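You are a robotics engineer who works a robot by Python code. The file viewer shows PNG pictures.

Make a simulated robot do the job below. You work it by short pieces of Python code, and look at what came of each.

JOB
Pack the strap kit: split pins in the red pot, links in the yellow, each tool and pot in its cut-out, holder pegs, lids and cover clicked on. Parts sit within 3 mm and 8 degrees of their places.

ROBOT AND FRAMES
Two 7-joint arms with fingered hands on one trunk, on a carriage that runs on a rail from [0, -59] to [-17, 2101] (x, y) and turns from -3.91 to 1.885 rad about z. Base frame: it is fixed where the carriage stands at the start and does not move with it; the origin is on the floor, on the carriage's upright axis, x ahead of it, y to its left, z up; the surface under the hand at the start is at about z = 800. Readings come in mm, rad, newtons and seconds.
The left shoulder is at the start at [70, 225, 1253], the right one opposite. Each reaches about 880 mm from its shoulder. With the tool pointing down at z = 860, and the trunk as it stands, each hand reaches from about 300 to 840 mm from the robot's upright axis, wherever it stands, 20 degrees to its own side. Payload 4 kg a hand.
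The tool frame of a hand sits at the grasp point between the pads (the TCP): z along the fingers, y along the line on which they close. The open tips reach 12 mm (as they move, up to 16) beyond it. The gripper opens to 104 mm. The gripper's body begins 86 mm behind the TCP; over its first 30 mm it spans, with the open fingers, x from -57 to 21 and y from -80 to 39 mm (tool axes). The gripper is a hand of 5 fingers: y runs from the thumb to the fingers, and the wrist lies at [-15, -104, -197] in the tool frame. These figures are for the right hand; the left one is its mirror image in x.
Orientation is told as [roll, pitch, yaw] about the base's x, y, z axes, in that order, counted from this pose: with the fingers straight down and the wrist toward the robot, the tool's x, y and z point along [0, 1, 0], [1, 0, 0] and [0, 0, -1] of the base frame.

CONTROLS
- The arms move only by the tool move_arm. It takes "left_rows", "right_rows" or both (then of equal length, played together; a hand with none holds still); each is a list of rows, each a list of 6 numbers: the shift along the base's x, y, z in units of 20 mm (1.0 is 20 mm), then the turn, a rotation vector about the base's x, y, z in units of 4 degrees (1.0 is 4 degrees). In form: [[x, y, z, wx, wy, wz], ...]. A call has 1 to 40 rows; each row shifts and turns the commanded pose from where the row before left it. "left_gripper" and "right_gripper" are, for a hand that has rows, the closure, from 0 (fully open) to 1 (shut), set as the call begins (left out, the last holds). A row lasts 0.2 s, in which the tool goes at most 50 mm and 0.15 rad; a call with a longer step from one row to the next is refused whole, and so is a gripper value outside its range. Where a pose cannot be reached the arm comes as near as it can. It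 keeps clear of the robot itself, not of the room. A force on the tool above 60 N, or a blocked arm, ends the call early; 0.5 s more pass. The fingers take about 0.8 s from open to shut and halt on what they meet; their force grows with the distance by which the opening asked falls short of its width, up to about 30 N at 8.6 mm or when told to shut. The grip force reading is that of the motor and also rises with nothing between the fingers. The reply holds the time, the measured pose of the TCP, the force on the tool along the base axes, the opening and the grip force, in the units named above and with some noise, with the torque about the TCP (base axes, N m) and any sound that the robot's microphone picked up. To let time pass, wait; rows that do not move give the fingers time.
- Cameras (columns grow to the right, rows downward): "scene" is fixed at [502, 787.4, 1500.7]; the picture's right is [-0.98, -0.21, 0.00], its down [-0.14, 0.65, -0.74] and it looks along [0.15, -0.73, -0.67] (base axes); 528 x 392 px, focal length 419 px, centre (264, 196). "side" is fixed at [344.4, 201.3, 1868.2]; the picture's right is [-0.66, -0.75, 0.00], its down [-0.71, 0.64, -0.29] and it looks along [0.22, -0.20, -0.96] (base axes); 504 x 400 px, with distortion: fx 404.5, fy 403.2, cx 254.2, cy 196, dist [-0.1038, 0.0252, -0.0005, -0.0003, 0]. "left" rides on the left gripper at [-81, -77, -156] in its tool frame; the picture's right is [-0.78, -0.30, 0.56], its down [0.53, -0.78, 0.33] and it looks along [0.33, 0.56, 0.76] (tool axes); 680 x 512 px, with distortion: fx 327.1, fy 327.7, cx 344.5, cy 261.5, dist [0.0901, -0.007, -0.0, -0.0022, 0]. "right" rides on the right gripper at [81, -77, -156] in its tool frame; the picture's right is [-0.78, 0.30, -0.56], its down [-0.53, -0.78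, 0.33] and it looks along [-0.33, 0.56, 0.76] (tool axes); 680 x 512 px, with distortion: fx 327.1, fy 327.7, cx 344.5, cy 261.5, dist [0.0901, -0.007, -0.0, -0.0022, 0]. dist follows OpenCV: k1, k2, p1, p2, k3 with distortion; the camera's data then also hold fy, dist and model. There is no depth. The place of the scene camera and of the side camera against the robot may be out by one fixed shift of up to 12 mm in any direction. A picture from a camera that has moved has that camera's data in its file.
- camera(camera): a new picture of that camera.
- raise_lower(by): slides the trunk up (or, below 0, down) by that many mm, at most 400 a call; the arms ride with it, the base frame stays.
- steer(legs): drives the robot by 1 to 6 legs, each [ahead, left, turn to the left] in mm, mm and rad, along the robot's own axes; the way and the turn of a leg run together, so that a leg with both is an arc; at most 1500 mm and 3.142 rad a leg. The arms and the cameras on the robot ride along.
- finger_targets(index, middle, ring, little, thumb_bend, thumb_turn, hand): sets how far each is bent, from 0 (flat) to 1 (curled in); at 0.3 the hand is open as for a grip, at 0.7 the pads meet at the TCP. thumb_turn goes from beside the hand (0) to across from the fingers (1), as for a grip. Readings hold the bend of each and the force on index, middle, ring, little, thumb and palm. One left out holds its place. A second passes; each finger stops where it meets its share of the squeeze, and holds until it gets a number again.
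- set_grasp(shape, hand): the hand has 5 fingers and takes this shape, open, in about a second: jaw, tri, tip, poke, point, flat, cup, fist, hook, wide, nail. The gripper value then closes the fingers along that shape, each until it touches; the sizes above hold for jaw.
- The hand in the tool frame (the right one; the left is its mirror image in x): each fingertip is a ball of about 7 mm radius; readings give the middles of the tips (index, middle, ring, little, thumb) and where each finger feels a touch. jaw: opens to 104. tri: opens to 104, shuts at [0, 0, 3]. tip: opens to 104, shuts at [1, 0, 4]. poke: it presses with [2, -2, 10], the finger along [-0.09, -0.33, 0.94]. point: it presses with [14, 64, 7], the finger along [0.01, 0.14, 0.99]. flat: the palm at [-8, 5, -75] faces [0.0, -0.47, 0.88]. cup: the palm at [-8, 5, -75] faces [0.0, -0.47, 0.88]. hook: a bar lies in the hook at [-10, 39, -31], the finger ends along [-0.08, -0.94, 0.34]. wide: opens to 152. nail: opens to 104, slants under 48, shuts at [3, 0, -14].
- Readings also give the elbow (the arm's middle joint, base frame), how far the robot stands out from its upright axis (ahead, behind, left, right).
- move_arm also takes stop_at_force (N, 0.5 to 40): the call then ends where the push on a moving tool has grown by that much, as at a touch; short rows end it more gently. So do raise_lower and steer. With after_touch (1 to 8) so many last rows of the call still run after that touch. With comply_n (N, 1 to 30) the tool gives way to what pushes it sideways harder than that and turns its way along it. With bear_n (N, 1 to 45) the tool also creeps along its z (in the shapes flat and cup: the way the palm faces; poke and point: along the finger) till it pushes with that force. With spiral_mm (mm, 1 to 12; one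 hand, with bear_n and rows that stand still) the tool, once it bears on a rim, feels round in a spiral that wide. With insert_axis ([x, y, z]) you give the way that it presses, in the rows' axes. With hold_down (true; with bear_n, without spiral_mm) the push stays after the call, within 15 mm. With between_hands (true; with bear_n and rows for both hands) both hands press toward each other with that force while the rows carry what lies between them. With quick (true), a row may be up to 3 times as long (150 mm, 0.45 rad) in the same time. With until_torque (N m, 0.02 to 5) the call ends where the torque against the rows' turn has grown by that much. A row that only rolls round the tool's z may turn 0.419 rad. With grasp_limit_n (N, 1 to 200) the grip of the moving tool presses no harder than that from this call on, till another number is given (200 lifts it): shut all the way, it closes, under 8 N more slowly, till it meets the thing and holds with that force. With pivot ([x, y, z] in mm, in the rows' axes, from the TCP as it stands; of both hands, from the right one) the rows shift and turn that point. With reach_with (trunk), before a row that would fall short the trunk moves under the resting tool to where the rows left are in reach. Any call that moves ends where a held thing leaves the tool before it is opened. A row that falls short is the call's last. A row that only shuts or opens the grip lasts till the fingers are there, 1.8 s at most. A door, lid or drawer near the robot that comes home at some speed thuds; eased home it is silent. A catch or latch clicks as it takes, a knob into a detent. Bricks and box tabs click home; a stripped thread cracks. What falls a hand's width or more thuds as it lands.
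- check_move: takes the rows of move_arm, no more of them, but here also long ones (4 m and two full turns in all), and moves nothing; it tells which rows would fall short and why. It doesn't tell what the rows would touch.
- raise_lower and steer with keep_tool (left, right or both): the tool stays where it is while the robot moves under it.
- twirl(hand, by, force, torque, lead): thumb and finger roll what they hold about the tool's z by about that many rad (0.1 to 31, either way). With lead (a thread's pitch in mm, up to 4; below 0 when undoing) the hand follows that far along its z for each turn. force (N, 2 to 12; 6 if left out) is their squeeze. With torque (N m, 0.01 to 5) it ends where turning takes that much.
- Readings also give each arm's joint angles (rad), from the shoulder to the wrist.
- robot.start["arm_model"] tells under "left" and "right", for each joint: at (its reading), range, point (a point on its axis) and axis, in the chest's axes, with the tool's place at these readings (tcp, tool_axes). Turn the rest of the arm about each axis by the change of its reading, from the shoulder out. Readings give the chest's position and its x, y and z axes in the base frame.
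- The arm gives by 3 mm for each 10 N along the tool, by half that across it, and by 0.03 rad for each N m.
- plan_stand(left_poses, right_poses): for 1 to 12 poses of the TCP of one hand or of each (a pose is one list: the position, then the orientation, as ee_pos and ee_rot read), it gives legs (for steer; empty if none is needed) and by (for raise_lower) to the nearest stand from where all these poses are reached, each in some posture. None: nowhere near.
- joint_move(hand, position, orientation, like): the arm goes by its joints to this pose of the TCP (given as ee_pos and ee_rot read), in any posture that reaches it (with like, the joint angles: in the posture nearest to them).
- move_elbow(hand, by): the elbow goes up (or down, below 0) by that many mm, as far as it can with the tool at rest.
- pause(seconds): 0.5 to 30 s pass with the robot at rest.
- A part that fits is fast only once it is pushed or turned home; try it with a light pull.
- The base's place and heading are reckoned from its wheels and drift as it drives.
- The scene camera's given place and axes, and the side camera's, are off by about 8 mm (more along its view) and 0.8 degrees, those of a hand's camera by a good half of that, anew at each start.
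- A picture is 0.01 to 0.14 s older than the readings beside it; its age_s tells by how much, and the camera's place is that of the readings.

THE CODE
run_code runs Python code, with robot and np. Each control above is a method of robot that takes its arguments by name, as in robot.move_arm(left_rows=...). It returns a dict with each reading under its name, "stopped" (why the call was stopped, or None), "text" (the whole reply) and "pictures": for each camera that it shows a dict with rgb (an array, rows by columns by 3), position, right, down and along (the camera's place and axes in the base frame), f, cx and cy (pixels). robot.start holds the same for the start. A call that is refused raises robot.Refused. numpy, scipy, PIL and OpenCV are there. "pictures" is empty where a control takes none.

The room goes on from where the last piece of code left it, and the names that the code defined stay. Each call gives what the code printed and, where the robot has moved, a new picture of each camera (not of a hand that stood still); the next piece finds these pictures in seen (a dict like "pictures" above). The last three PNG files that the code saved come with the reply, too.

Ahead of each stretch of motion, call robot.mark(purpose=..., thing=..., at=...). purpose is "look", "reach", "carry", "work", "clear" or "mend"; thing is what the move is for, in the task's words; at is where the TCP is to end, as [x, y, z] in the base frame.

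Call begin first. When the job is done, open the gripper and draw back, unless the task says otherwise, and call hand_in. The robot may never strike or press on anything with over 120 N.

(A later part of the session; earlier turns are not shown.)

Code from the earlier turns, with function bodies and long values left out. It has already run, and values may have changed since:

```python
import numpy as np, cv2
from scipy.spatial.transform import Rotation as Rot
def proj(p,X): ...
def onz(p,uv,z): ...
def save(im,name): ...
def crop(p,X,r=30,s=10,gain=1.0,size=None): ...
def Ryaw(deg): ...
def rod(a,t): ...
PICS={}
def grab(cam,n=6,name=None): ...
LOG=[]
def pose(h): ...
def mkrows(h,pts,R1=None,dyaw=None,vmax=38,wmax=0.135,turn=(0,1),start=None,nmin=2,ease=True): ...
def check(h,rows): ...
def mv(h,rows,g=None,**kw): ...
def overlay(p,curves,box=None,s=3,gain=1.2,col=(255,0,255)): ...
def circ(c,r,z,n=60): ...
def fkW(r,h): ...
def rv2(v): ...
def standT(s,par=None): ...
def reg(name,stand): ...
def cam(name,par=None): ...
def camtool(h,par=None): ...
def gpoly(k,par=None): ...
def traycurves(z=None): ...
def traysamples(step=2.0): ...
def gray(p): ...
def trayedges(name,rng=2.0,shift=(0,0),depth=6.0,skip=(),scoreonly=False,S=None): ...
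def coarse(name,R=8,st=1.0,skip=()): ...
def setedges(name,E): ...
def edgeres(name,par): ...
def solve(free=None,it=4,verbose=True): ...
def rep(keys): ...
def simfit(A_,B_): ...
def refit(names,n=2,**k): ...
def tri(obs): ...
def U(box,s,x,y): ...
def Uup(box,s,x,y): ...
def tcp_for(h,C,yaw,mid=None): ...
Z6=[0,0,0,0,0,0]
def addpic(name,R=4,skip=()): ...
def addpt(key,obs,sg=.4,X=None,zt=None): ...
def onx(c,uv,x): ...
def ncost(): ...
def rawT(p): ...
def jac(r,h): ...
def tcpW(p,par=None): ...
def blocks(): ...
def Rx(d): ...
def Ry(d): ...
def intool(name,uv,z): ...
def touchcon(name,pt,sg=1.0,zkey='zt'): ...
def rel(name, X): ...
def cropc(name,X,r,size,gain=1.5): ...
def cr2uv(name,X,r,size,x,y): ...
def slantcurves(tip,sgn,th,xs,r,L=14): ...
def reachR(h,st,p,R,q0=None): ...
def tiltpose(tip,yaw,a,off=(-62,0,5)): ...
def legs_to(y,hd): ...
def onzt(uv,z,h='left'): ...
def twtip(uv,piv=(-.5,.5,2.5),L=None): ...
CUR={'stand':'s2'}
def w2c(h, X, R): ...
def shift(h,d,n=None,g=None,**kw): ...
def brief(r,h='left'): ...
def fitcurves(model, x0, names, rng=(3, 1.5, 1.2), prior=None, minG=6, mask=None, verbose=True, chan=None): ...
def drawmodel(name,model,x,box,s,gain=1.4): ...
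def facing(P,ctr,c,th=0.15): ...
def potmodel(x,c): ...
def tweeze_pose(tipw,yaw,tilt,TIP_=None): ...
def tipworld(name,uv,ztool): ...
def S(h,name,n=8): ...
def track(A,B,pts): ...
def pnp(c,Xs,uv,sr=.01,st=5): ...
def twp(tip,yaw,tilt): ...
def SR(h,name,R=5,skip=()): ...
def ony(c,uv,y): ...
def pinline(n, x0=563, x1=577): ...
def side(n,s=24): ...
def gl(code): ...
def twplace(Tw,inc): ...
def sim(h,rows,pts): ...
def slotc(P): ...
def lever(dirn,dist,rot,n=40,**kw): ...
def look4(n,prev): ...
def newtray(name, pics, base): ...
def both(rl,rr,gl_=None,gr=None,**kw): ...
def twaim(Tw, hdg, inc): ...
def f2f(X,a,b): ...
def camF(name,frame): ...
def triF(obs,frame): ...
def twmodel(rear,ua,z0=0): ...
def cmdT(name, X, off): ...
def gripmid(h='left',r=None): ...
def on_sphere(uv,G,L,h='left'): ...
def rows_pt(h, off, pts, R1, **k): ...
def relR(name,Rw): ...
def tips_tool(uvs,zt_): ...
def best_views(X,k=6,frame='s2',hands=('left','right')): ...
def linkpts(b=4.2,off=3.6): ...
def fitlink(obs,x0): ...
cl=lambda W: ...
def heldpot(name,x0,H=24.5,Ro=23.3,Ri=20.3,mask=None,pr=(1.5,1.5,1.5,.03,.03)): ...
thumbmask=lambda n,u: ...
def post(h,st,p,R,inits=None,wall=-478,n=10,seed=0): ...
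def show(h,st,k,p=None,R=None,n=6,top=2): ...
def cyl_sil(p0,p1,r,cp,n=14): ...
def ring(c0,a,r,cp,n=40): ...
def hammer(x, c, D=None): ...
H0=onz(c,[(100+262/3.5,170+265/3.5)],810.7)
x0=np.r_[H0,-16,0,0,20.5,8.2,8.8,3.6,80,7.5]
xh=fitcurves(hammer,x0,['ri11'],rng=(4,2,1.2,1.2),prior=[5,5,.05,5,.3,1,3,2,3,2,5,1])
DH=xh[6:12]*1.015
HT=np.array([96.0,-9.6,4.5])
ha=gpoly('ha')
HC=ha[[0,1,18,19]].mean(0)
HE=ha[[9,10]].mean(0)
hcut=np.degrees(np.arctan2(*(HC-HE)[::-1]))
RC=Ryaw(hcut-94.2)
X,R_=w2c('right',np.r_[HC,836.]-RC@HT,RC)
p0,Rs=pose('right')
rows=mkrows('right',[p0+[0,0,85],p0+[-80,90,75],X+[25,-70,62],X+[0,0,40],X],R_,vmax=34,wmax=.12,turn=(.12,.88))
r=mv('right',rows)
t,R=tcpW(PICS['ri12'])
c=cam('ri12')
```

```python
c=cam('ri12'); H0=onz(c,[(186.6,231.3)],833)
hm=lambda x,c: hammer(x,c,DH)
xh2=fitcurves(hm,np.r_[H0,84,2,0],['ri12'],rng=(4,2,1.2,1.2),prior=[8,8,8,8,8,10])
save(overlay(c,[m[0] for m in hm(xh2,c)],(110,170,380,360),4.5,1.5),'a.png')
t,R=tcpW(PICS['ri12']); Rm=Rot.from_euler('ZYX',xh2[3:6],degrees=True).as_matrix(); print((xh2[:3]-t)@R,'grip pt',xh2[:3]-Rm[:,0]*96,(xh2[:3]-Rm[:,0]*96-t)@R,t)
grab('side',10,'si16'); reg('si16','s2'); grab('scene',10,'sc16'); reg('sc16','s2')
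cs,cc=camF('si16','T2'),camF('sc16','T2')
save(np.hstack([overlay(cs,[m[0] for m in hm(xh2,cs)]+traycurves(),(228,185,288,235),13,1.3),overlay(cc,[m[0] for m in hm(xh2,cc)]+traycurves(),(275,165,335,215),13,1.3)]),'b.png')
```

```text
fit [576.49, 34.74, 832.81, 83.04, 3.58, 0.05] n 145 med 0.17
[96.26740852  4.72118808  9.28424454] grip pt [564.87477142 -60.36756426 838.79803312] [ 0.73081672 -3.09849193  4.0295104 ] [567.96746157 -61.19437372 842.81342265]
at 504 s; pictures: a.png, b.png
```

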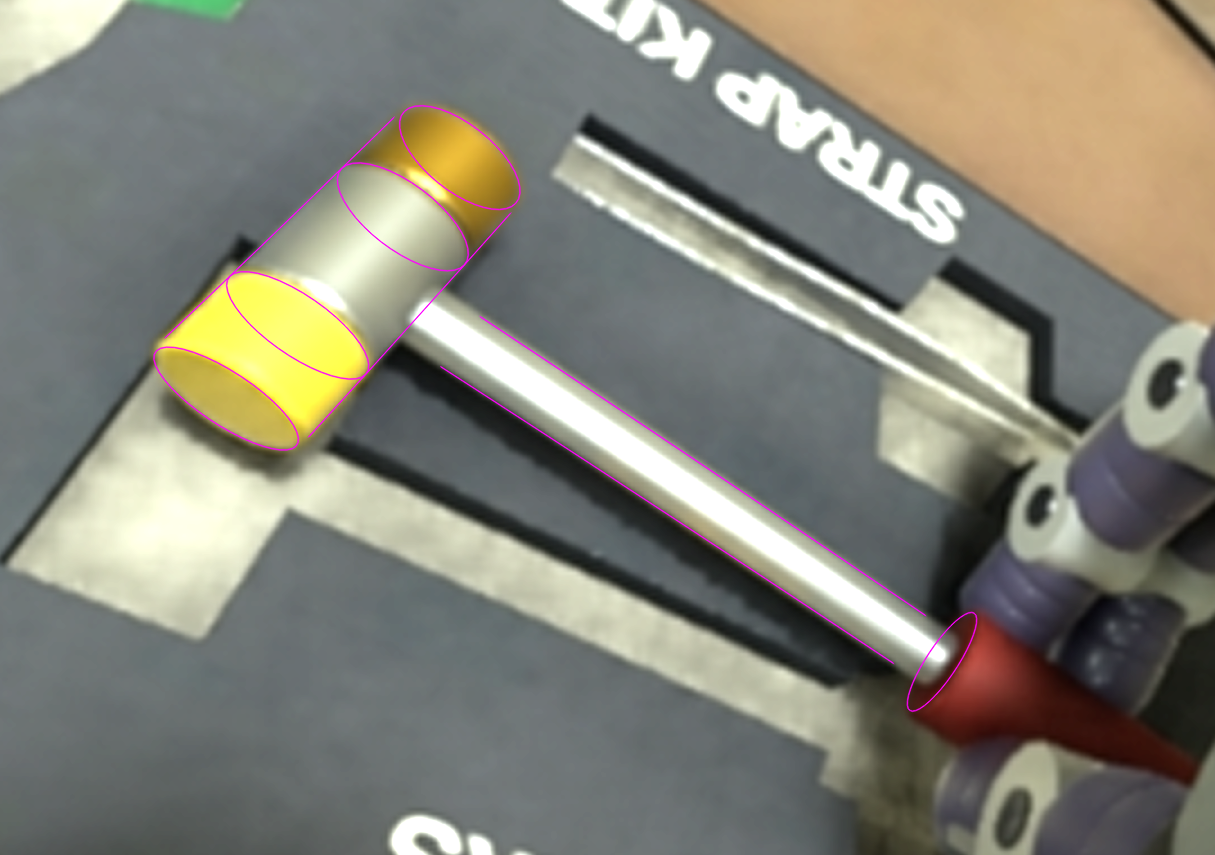

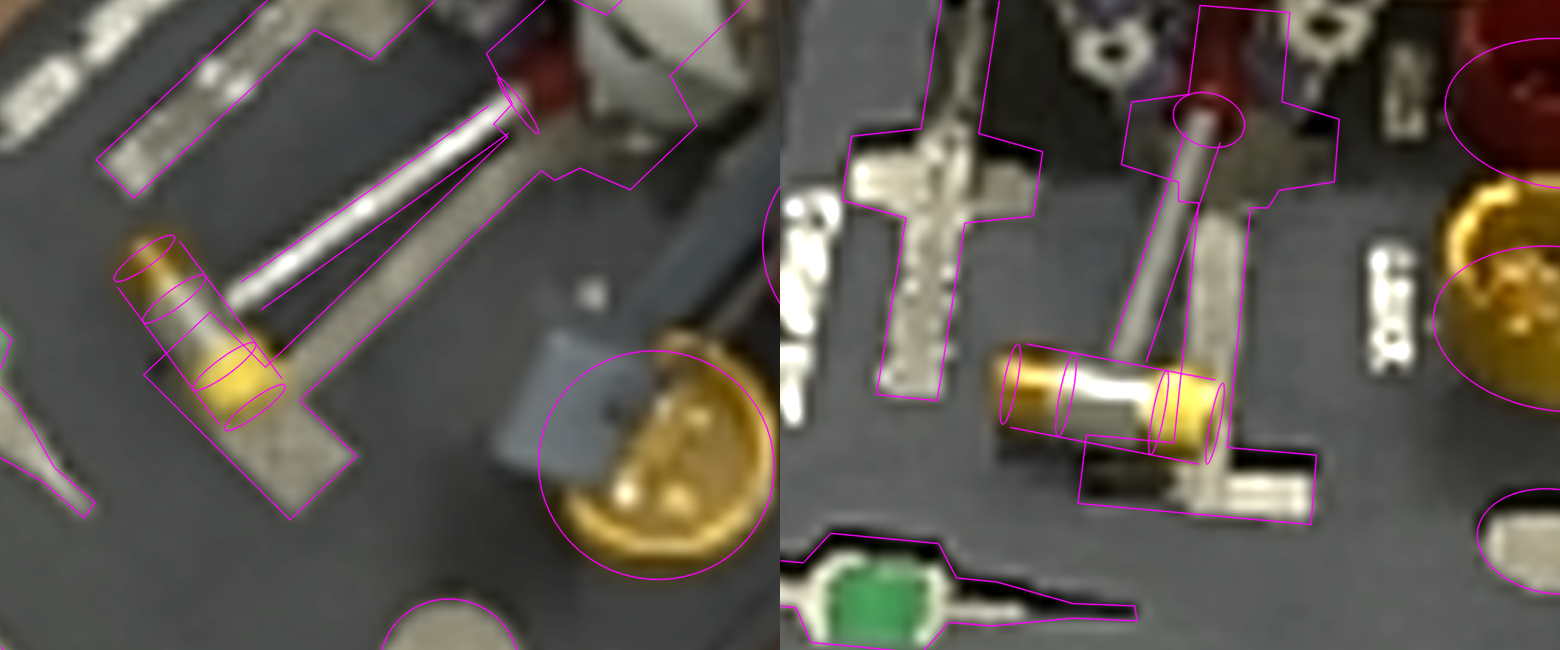

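```python
def delta_move(h,name,Xnow,Xtar,dR,**k):
    # rigid move of what the hand holds: frame point Xnow goes to Xtar while turning by dR (frame axes)
    t,R=tcpW(PICS[name]); Rz,_=standT(PICS[name]['stand']); p0,Rs=pose(h)
    off=(np.asarray(Xnow)-t)@R; R1=Rz.T@dR@Rz@Rs; d=(np.asarray(Xtar)-Xnow)@Rz
    return off,p0+Rs@off+d,R1
Rt_=Rot.from_euler('ZYX',[hcut,5.3,0],degrees=True).as_matrix(); dR=Rt_@Rm.T
off,T1,R1=delta_move('right','ri12',xh2[:3],np.r_[HC,828.5],dR)
p0,Rs=pose('right'); rows=rows_pt('right',off,[(p0+Rs@off+T1)/2+[0,0,2],T1],R1,wmax=.06); print(len(rows))
r=mv('right',rows); brief(r,'right'); SR('right','ri13',skip=('ye','re','tw','ha'))
t,R=tcpW(PICS['ri13']); c=cam('ri13')
xh3=fitcurves(hm,np.r_[t+R@off,hcut,5.3,0],['ri13'],rng=(4,2,1.2,1.2),prior=[8,8,8,8,8,10])
Rm=Rot.from_euler('ZYX',xh3[3:6],degrees=True).as_matrix(); print('grip pt',xh3[:3]-Rm[:,0]*96)
save(overlay(c,traycurves()+[m[0] for m in hm(xh3,c)],(100,170,400,400),4.2,1.5),'a.png')
```

```text
5
505.7 stop None | pos [559.8, -58.2, 837.3] w 4.6 g 24.5 ff [10.3, 14.2, 24.7] dist 25.6 tips [9.7, 9.4, 3.9] [2.4, -15.1, 3.1] F [-0.3, 0.8, -0.8] touch [[10.2, 3.3, 3.5], [-5.2, 3.8, 2.5], None, None, [1.8, -9.3, 3.2]] {}
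ri13 coarse [23.9 -1.5  0.5] 153
ri13 coarse [26.  0.  0.] 152
ri13 [ 1.1604e+00 -8.7170e-01  1.9456e+00 -4.9000e-03  3.5000e-03 -2.0000e-04]
fit [554.48, 35.25, 836.53, 96.06, 0.2, 7.54] n 71 med 0.34
grip pt [564.61550999 -60.21419181 836.85842171]
at 506 s; pictures: scene, right, side, a.png
```

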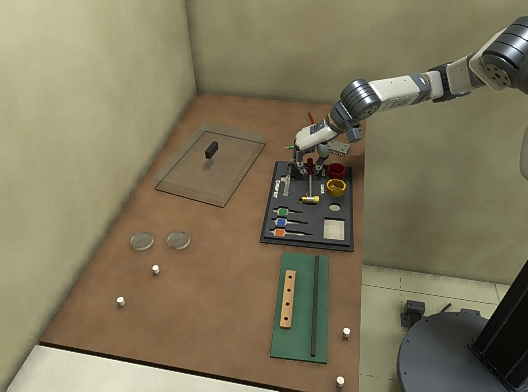

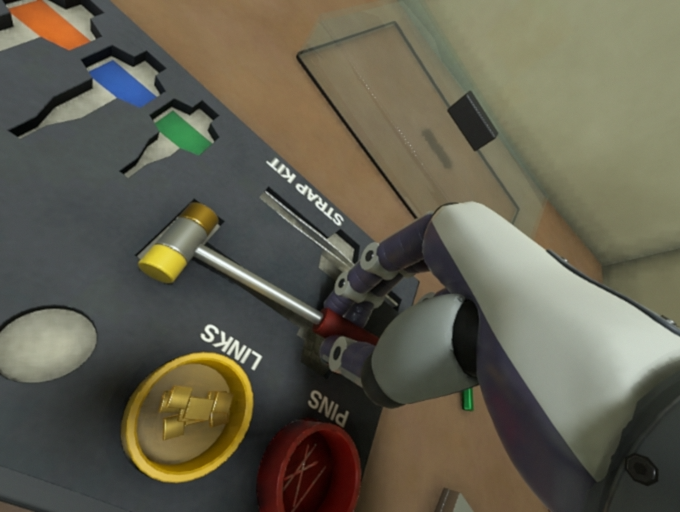

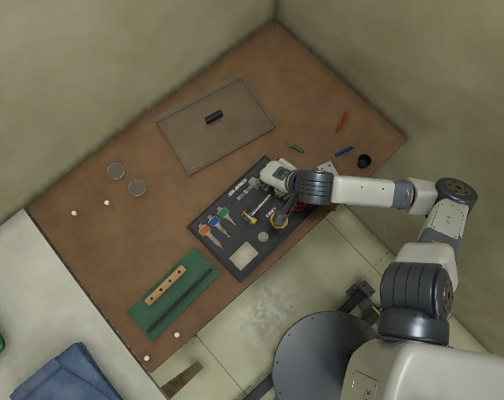

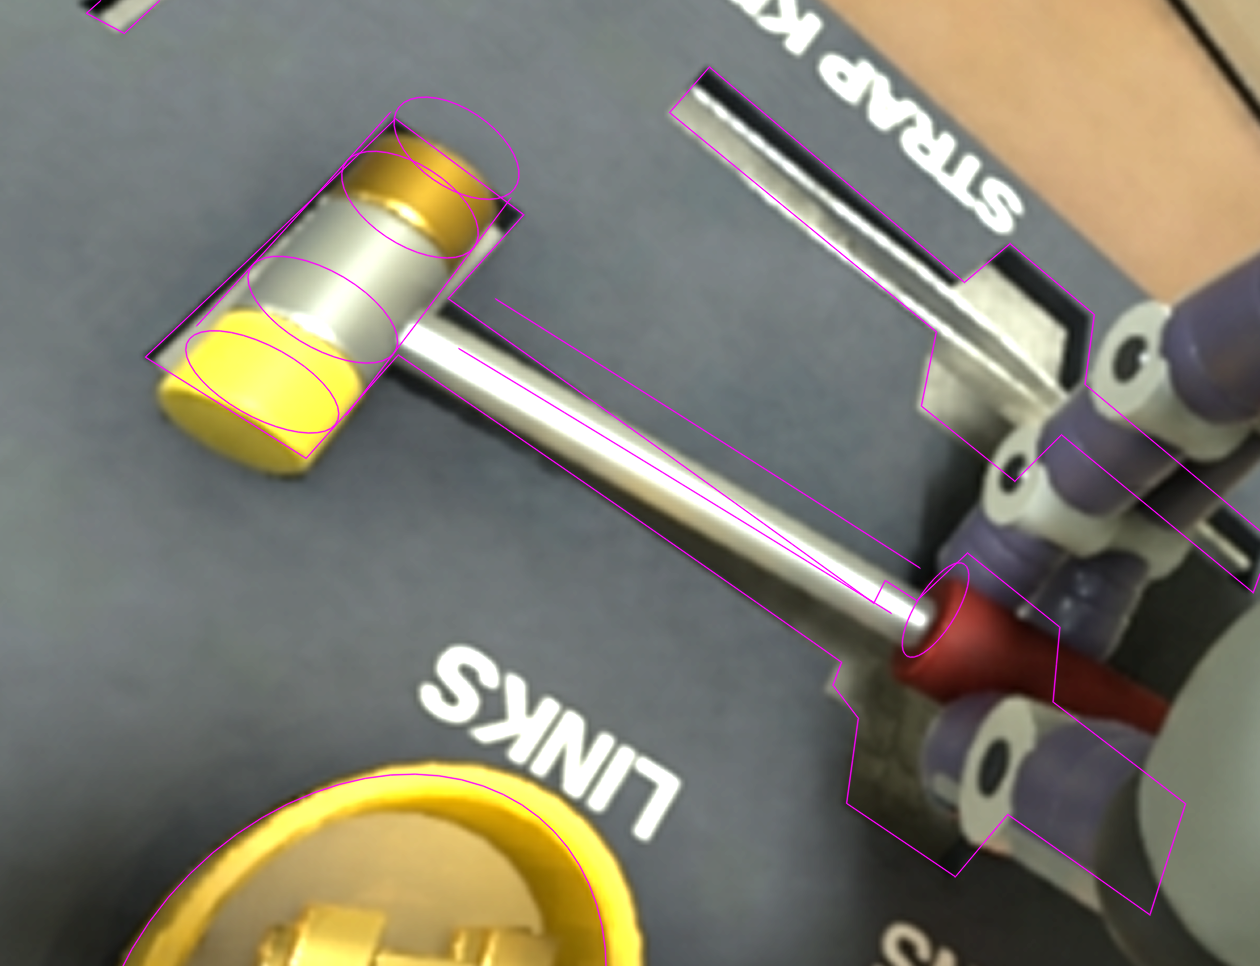

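```python
c=cam('ri13'); H0=onz(c,[(179,242)],828)
xh3=fitcurves(hm,np.r_[H0,96,5.3,0],['ri13'],rng=(3,2,1.2,1.2),prior=[8,8,8,8,8,5])
Rm=Rot.from_euler('ZYX',xh3[3:6],degrees=True).as_matrix(); print('grip pt',xh3[:3]-Rm[:,0]*96)
save(overlay(c,[m[0] for m in hm(xh3,c)],(100,170,400,400),4.2,1.5),'a.png')
print([ (l['t'],l['right_bend'],l['right_finger forces']) for l in LOG[-4:]])
```

```text
fit [552.46, 35.1, 827.67, 96.05, 5.15, -1.42] n 144 med 0.14
grip pt [562.5377352  -59.97688982 836.28963968]
[(498.5, [0.64, 0.65, 0.95, 0.96, 0.62, 1.0], [0.7, 0.3, 0.0, 0.1, 0.5, 0.0]), (499.7, [0.68, 0.68, 1.0, 1.0, 0.64, 1.0], [11.9, 13.3, 0.0, 0.0, 23.7, 0.1]), (504.3, [0.67, 0.69, 1.0, 1.0, 0.64, 1.0], [11.7, 12.5, 0.0, 0.0, 24.2, 0.1]), (505.7, [0.68, 0.69, 1.0, 1.0, 0.64, 1.0], [10.3, 14.2, 0.0, 0.1, 24.7, 0.0])]
at 506 s; pictures: a.png
```

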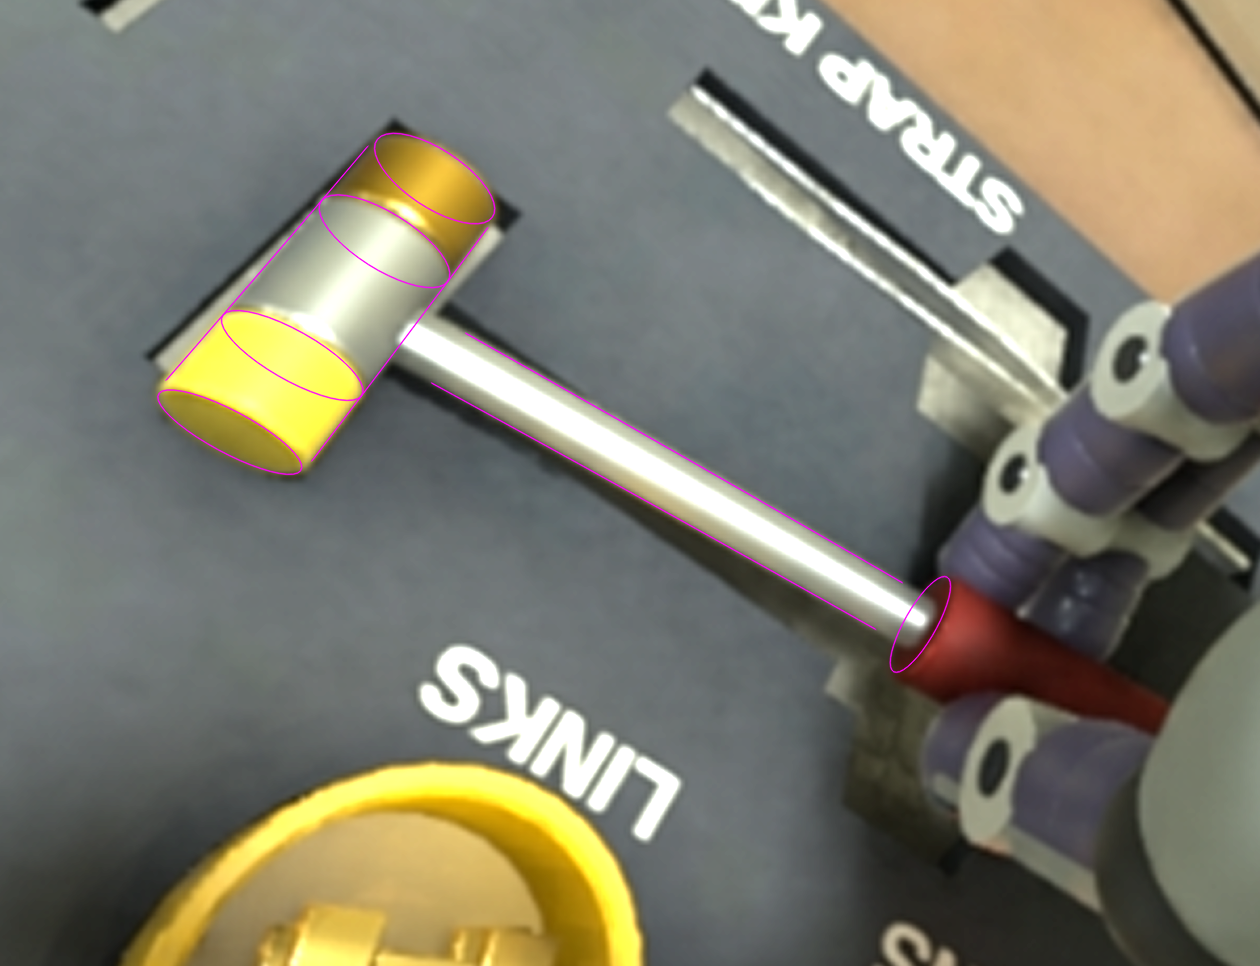

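```python
Rt_=Rot.from_euler('ZYX',[hcut,5.3,0],degrees=True).as_matrix(); dR=Rt_@Rm.T
off,T1,R1=delta_move('right','ri13',xh3[:3],np.r_[HC,826.8],dR)
rows=rows_pt('right',off,[T1],R1,wmax=.06,ease=False)+[[0,0,-.2,0,0,0]]; print(len(rows))
r=mv('right',rows,stop_at_force=3); brief(r,'right'); SR('right','ri14',skip=('ye','re','tw','ha'))
t,R=tcpW(PICS['ri14']); c=cam('ri14'); print(t+R@off)
save(overlay(c,traycurves(),(100,170,400,400),4.2,1.5),'a.png')
```

```text
3
506.7 stop None | pos [560.8, -55.2, 832.1] w 4.7 g 23.7 ff [10.7, 13.9, 24.5] dist 25.6 tips [9.7, 9.4, 3.9] [2.4, -15.1, 3.1] F [0.1, 0.0, -0.2] touch [[9.9, 4.8, 3.6], [-4.6, 3.7, 3.9], None, None, [2.1, -10.5, 3.3]] {}
ri14 coarse [17.2 -2.5  0.5] 121
ri14 coarse [20.1  0.   0. ] 122
ri14 [ 1.6107e+00 -1.2568e+00  2.3356e+00 -4.6000e-03  7.5000e-03  1.2000e-03]
[559.84783769  37.39434087 822.24771238]
at 507 s; pictures: scene, right, side, a.png
```

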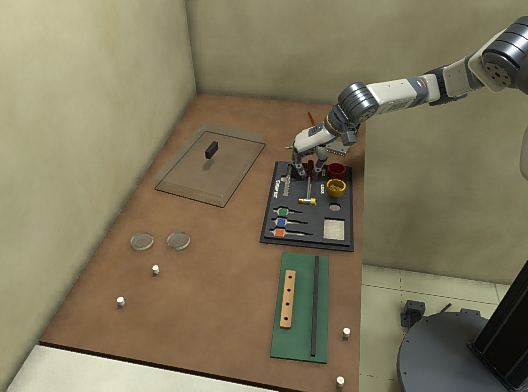

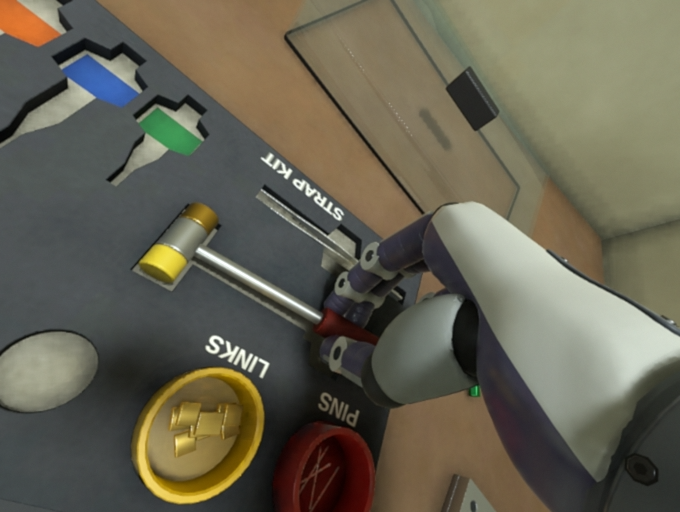

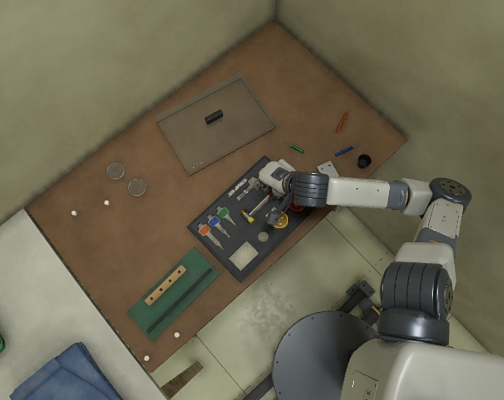

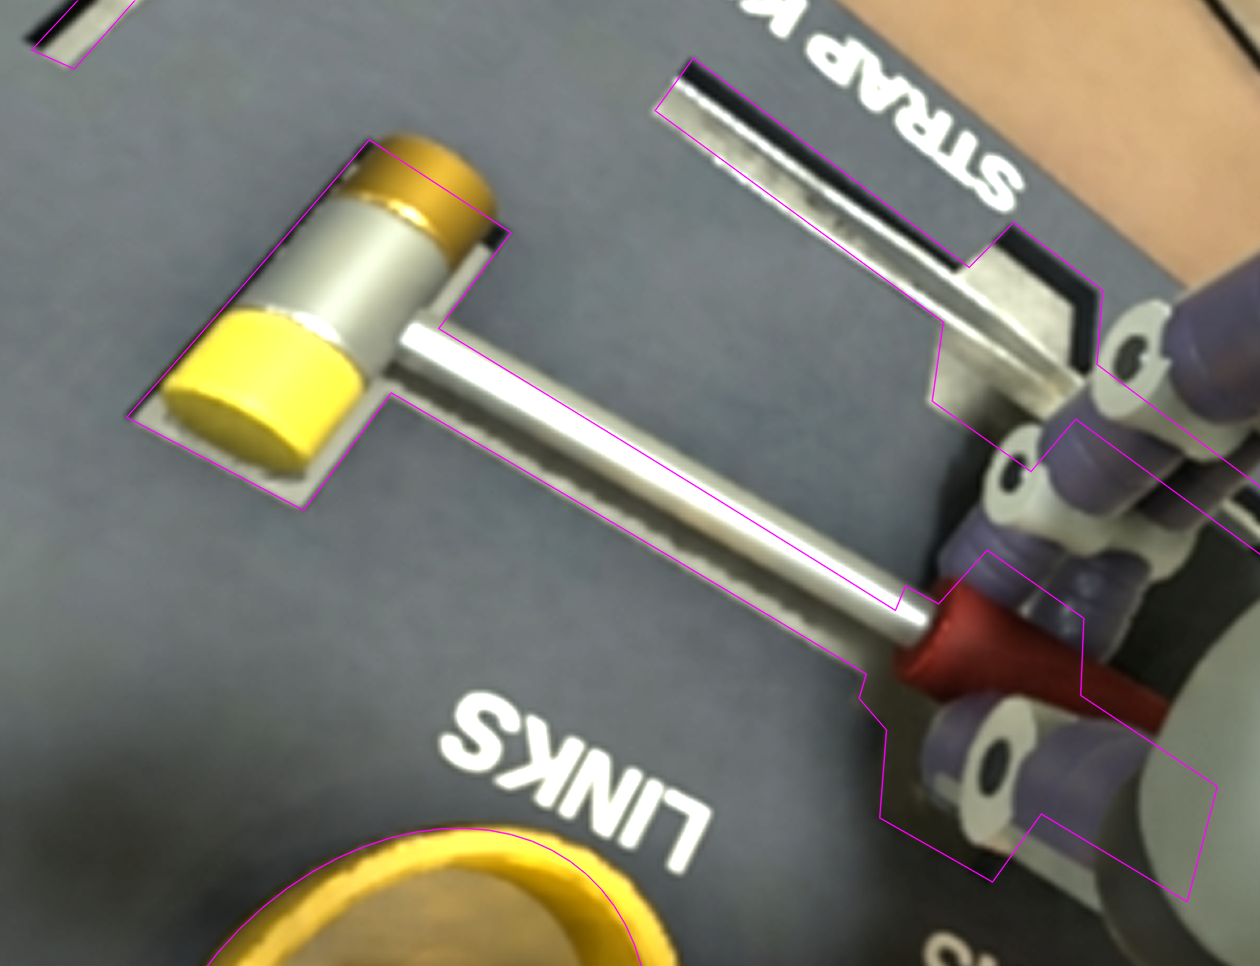

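```python
p0,_=pose('right')
r=mv('right',[[0,-.045,-.12,0,0,0],[0,0,-.1,0,0,0],[0,0,-.1,0,0,0],[0,0,-.1,0,0,0]],stop_at_force=3); brief(r,'right'); print(pose('right')[0]-p0)
SR('right','ri15',skip=('ye','re','tw','ha')); t,R=tcpW(PICS['ri15']); c=cam('ri15')
xh4=fitcurves(hm,np.r_[t+R@off,hcut,5.0,0],['ri15'],rng=(2,1.2,1.2),prior=[3,3,3,3,3,5])
Rm=Rot.from_euler('ZYX',xh4[3:6],degrees=True).as_matrix(); print('grip pt',xh4[:3]-Rm[:,0]*96)
save(overlay(c,traycurves(),(100,170,400,400),4.2,1.5),'a.png')
```

```text
508.0 stop stopped in row 4 (right hand): the force on the tool changed by as much as was asked; the commanded pose now lies on the row's line, as far along as the tool got | pos [560.5, -57.2, 829.8] w 4.6 g 24.1 ff [11.5, 13.9, 24.2] dist 25.1 tips [9.0, 9.1, 3.7] [2.4, -15.1, 3.1] F [0.2, 0.8, 1.0] touch [[8.7, 4.6, 4.9], [-4.5, 4.3, 2.6], None, None, [2.7, -10.4, 2.8]] {}
[-0.3 -2.  -2.3]
ri15 coarse [20.5 -1.   1.5] 119
ri15 coarse [20.1  0.   0. ] 119
ri15 [ 7.6730e-01 -1.4538e+00  1.6324e+00 -6.5000e-03  6.5000e-03 -1.6000e-03]
fit [560.02, 36.61, 820.49, 91.52, 5.37, 0.92] n 139 med 0.18
grip pt [562.5585208  -58.93164408 829.47702379]
at 508 s; pictures: scene, side, a.png
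```

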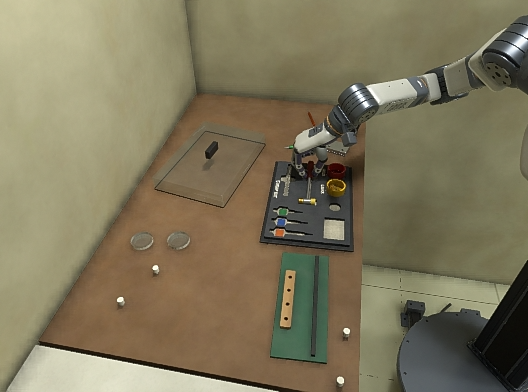

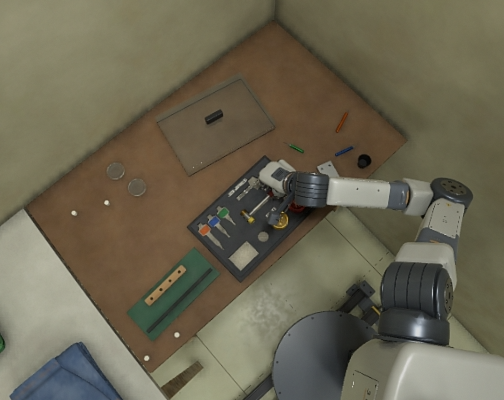

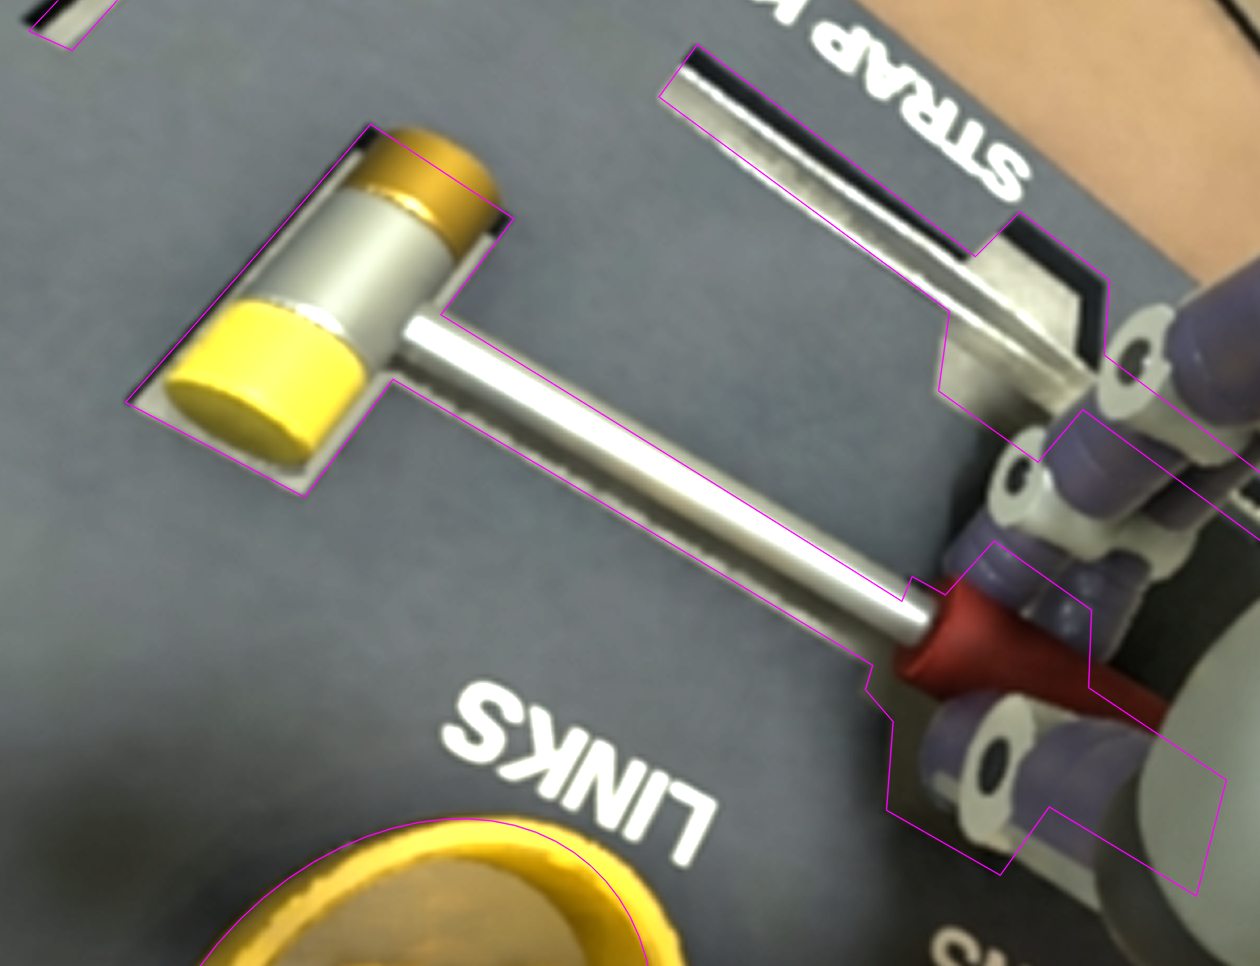

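```python
p0,_=pose('right'); robot.mark(purpose='clear',thing='hammer',at=(p0+[0,0,40]).tolist())
r=mv('right',[Z6],1-24/104); brief(r,'right')
SR('right','ri16',skip=('ye','re','tw','ha')); c=cam('ri16')
xh5=fitcurves(hm,np.r_[HC,819,hcut,0,0],['ri16'],rng=(3,2,1.2,1.2),prior=[3,3,3,3,3,5])
save(overlay(c,traycurves(),(100,170,400,400),4.2,1.5),'a.png')
print(gpoly('gr').round(1),gpoly('bl').round(1),gpoly('or').round(1))
```

```text
509.4 stop None | pos [561.0, -57.3, 830.3] w 24.1 g 0.1 ff [1.7, 0.1, 0.1] dist 40.4 tips [8.2, 19.7, 4.2] [0.2, -19.9, 3.1] F [-0.02, 0.0, 0.85] touch [[11.7, 21.2, 11.8], None, None, None, None] {}
ri16 coarse [20.6 -1.   1.5] 121
ri16 coarse [19.8 -0.5  0. ] 121
ri16 [ 6.7290e-01 -1.5200e+00  1.5721e+00 -5.9000e-03  6.7000e-03 -1.1000e-03]
fit [559.89, 35.68, 819.02, 91.29, 0.47, -2.14] n 140 med 0.21
[[639.4  82.7]
 [640.   71.3]
 [628.6  70.9]
 [624.8  62.3]
 [604.8  61.7]
 [600.4  70.3]
 [592.9  70.1]
 [578.7  73.5]
 [567.5  72.2]
 [566.7  76. ]
 [578.3  77.2]
 [592.4  81.7]
 [600.2  82. ]
 [603.9  90.6]
 [624.   91.2]
 [628.1  82.8]] [[638.4 117.3]
 [638.9 105.3]
 [627.5 105. ]
 [623.6  96.3]
 [603.7  95.7]
 [599.4 104.2]
 [578.1 103.5]
 [563.9 106.9]
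 [552.  106.4]
 [552.  110.7]
 [562.8 110.8]
 [577.3 115.2]
 [599.  115.9]
 [602.8 124.6]
 [622.9 125.2]
 [627.1 116.7]] [[635.3 150.9]
 [635.7 139.3]
 [626.4 139. ]
 [622.6 130.3]
 [602.4 129.6]
 [598.6 138.2]
 [562.8 137.1]
 [548.7 140.4]
 [537.  139.9]
 [536.8 144.5]
 [547.8 144.1]
 [561.7 148.7]
 [598.  149.8]
 [601.7 158.7]
 [621.7 159.2]
 [626.  150.7]]
at 509 s; pictures: scene, right, side, a.png
```

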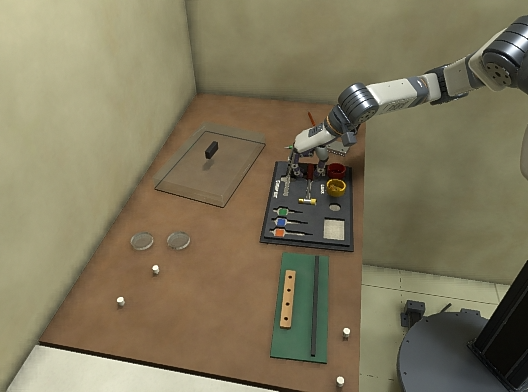

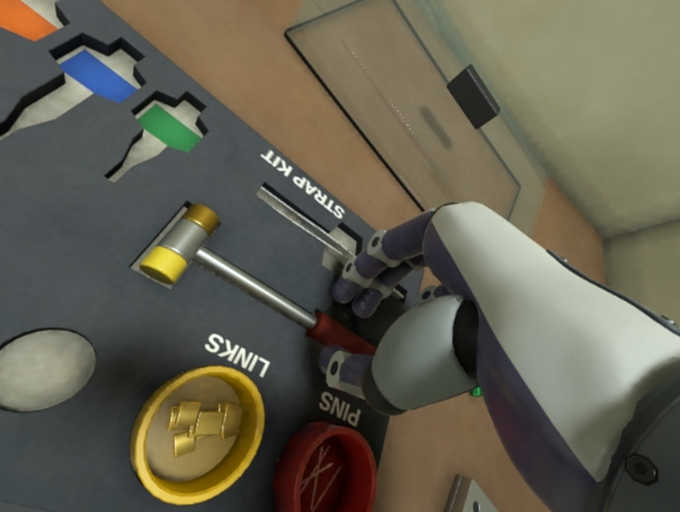

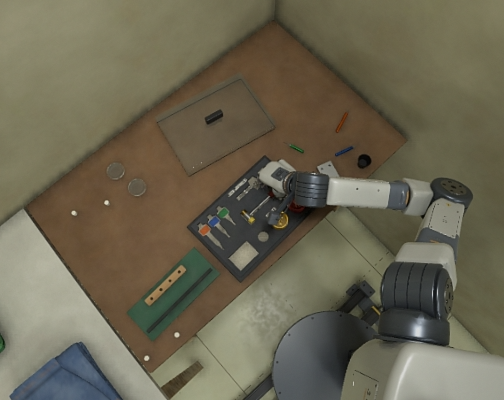

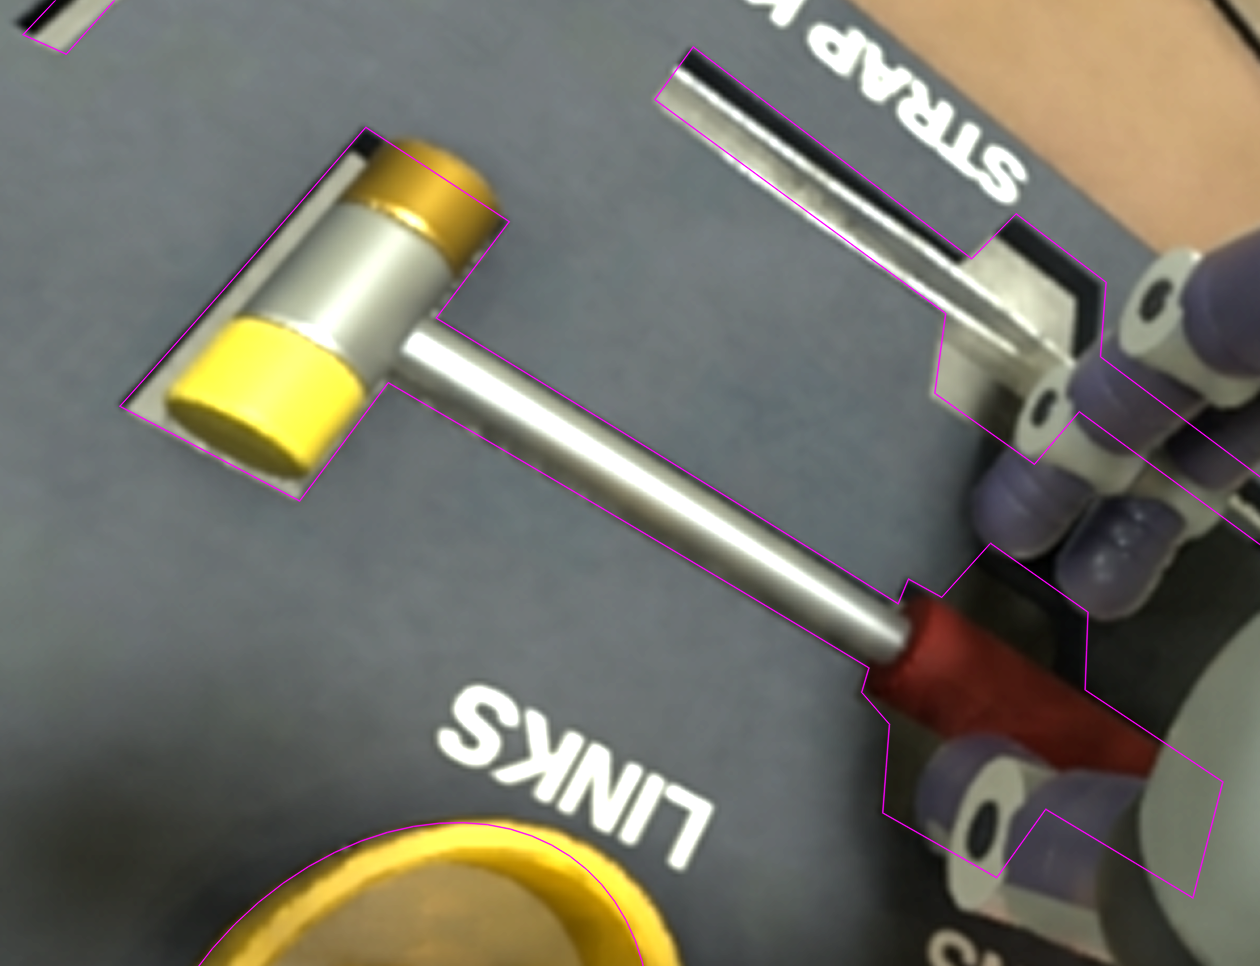

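```python
for X in ([500,-218,808],[458,-315,815]): print(X); [print('  ',b) for b in best_views(X,8)]
save(np.hstack([cropc('ri8',[502,-216,808],60,700,1.0),cropc('ri8',[458,-308,820],45,700,2.2)]),'a.png')
ims=[]
for n in ['le162','le114','ri12']:
    c=camF(n,'s2'); ims.append(crop(c,[500,-216,808],35,gain=1.3,size=500))
ims.append(crop(camF('le162','s2'),[458,-308,820],25,gain=2,size=500))
save(np.hstack(ims),'b.png')
```

```text
[500, -218, 808]
   (298, 'ri8', [222.0, 383.0], [460.0, -156.0, 1097.0])
   (301, 'ri7', [217.0, 383.0], [461.0, -154.0, 1099.0])
   (377, 'le15', [450.0, 29.0], [589.0, 79.0, 1023.0])
   (384, 'ri3', [198.0, 373.0], [440.0, -162.0, 1183.0])
   (403, 'le96', [315.0, 16.0], [449.0, 156.0, 950.0])
   (404, 'le82', [330.0, 27.0], [486.0, 155.0, 963.0])
   (405, 'le84', [339.0, 30.0], [491.0, 153.0, 971.0])
   (406, 'le83', [340.0, 29.0], [493.0, 154.0, 971.0])
[458, -315, 815]
   (324, 'ri8', [305.0, 488.0], [460.0, -156.0, 1097.0])
   (327, 'ri7', [300.0, 486.0], [461.0, -154.0, 1099.0])
   (399, 'ri3', [264.0, 456.0], [440.0, -162.0, 1183.0])
   (459, 'ri0', [244.0, 447.0], [439.0, -163.0, 1247.0])
   (461, 'ri1', [243.0, 450.0], [441.0, -160.0, 1249.0])
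   (462, 'ri2', [244.0, 451.0], [441.0, -159.0, 1249.0])
   (514, 'le106', [206.0, 177.0], [593.0, 134.0, 1026.0])
   (554, 'le1', [658.0, 66.0], [402.0, 53.0, 1226.0])
at 509 s; pictures: a.png, b.png
```

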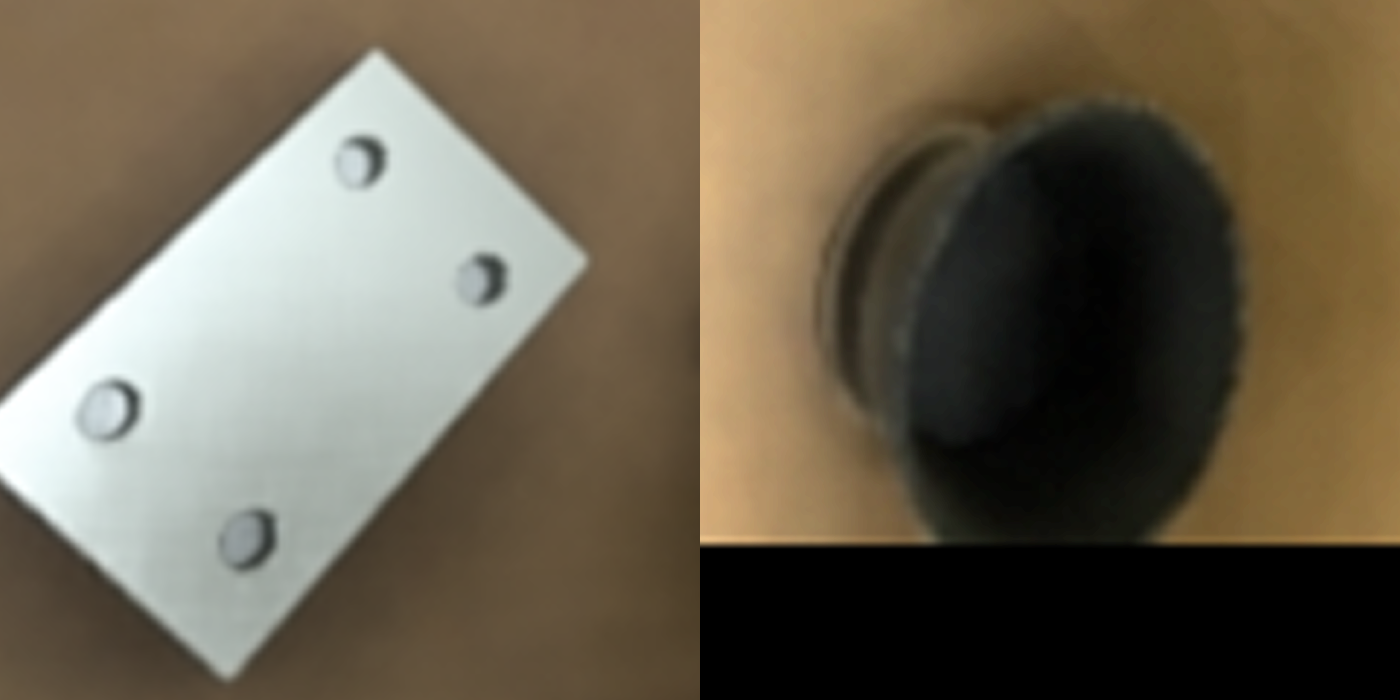

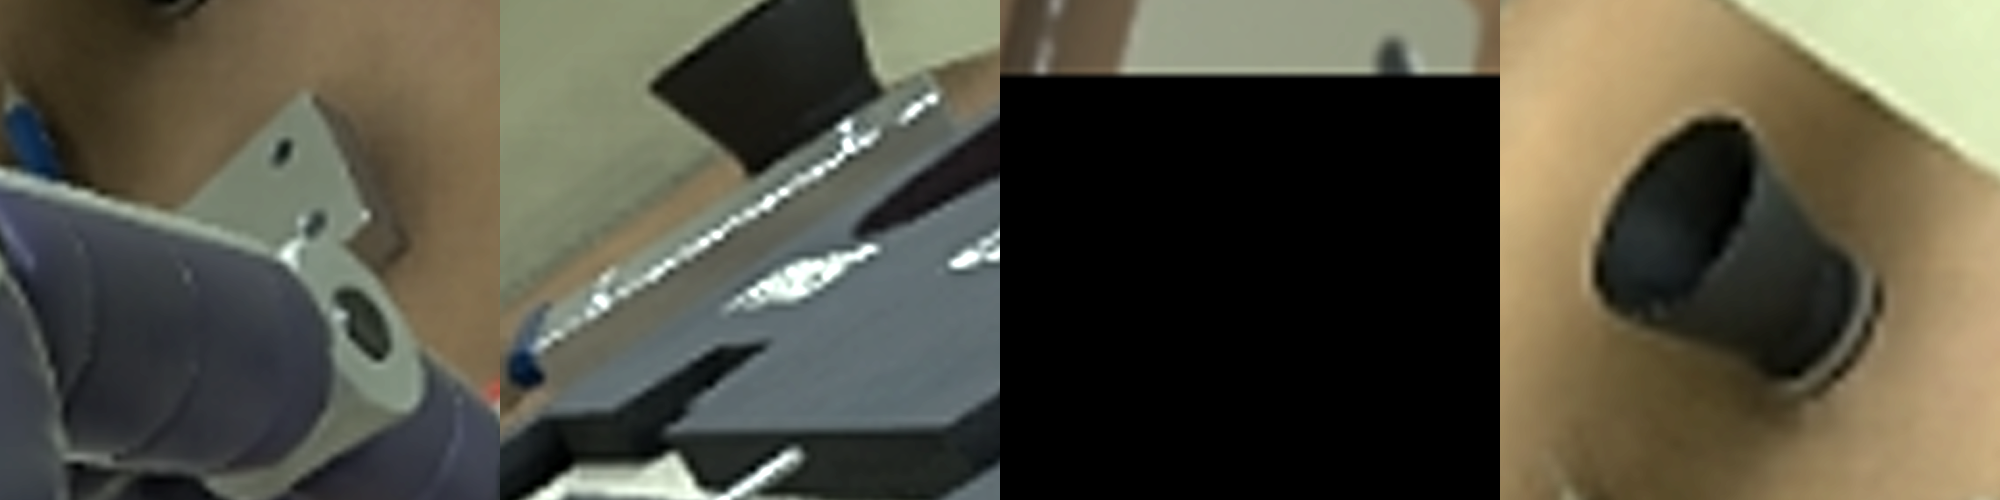

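```python
def seg(a,b,n=16,m=.06): return np.asarray(a,float)+np.linspace(m,1-m,n)[:,None]*(np.asarray(b,float)-a)
def boxcurves(T,Rm,L,W,H,c,holes=None,bottom=True):
    # T: centre of the top face; Rm: columns long, wide, up
    cs=[T+Rm@[sx*L/2,sy*W/2,0] for sx,sy in ((1,1),(-1,1),(-1,-1),(1,-1))]; out=[]
    for i in range(4):
        a,b=cs[i],cs[(i+1)%4]; out.append((seg(a,b),0))
        n=(a+b)/2-T; vis=(c['position']-(a+b)/2)@n/np.linalg.norm(n)/np.linalg.norm(c['position']-T)>.25
        if bottom: out.append((seg(a-Rm[:,2]*H,b-Rm[:,2]*H),0,np.full(16,vis)))
    if holes is not None:
        th=np.linspace(0,2*np.pi,20)
        for sx,sy in ((1,1),(-1,1),(-1,-1),(1,-1)): out.append((T+(np.c_[sx*holes[0]+holes[2]*np.cos(th),sy*holes[1]+holes[2]*np.sin(th),0*th])@Rm.T,0))
    return out
def holder0(x,c): return boxcurves(np.r_[x[:2],802.5+x[5]],rod(np.array([0,0,1.]),np.radians(x[2])),x[3],x[4],x[5],c,x[6:9])
cams_=[cam('ri8'),cam('sc15'),cam('si15')]
xo=fitcurves(holder0,[502,-209,-15.5,62,42,13,19.5,11.5,3],cams_,rng=(3,2,1.2,1.2),prior=[9,9,9,9,9,9,3,3,1])
ims=[]
for c in cams_+[camF('le162','s2')]:
    u=np.ravel(proj(c,[502,-209,810])); rr=62*c['f']/np.linalg.norm(c['position']-[502,-209,810]); ims.append(cv2.resize(overlay(c,[m[0] for m in holder0(xo,c)],(u[0]-rr,u[1]-rr,u[0]+rr,u[1]+rr),240/rr,1.1),(480,480)))
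save(np.hstack(ims),'a.png')
def loupe0(x,c):
    cx,cy,r0,h0,r1,h1=x; z0=802.5; cp=c['position']; A_=circ((cx,cy),r1,z0+h1,48); D_=circ((cx,cy),r0,z0+.3,48); out=[(A_,0,facing(A_,x,c)<.1),(D_,0,facing(D_,x,c)>.2)]
    out+=[(q,0) for q in cyl_sil(np.array([cx,cy,z0+2]),np.array([cx,cy,z0+h0]),r0,cp,8)]
    return out
cl_=[cam('ri8'),cam('sc15'),cam('si15'),camF('le162','s2')]
xl=fitcurves(loupe0,[460,-303,12.5,12,18,33],cl_,rng=(4,2,1.2,1.2),prior=[9,9,3,.1,5,9])
ims=[]
for c in cl_:
    u=np.ravel(proj(c,[460,-303,820])); rr=40*c['f']/np.linalg.norm(c['position']-[460,-303,820]); ims.append(cv2.resize(overlay(c,[m[0] for m in loupe0(xl,c)],(u[0]-rr,u[1]-rr,u[0]+rr,u[1]+rr),240/rr,1.8),(480,480)))
save(np.hstack(ims),'b.png')
```

```text
fit [499.48, -208.42, -16.43, 62.39, 42.85, 15.97, 19.53, 11.68, 3.46] n 426 med 0.3
fit [460.91, -303.86, 12.25, 12.0, 18.52, 34.15] n 196 med 0.27
at 509 s; pictures: a.png, b.png
```

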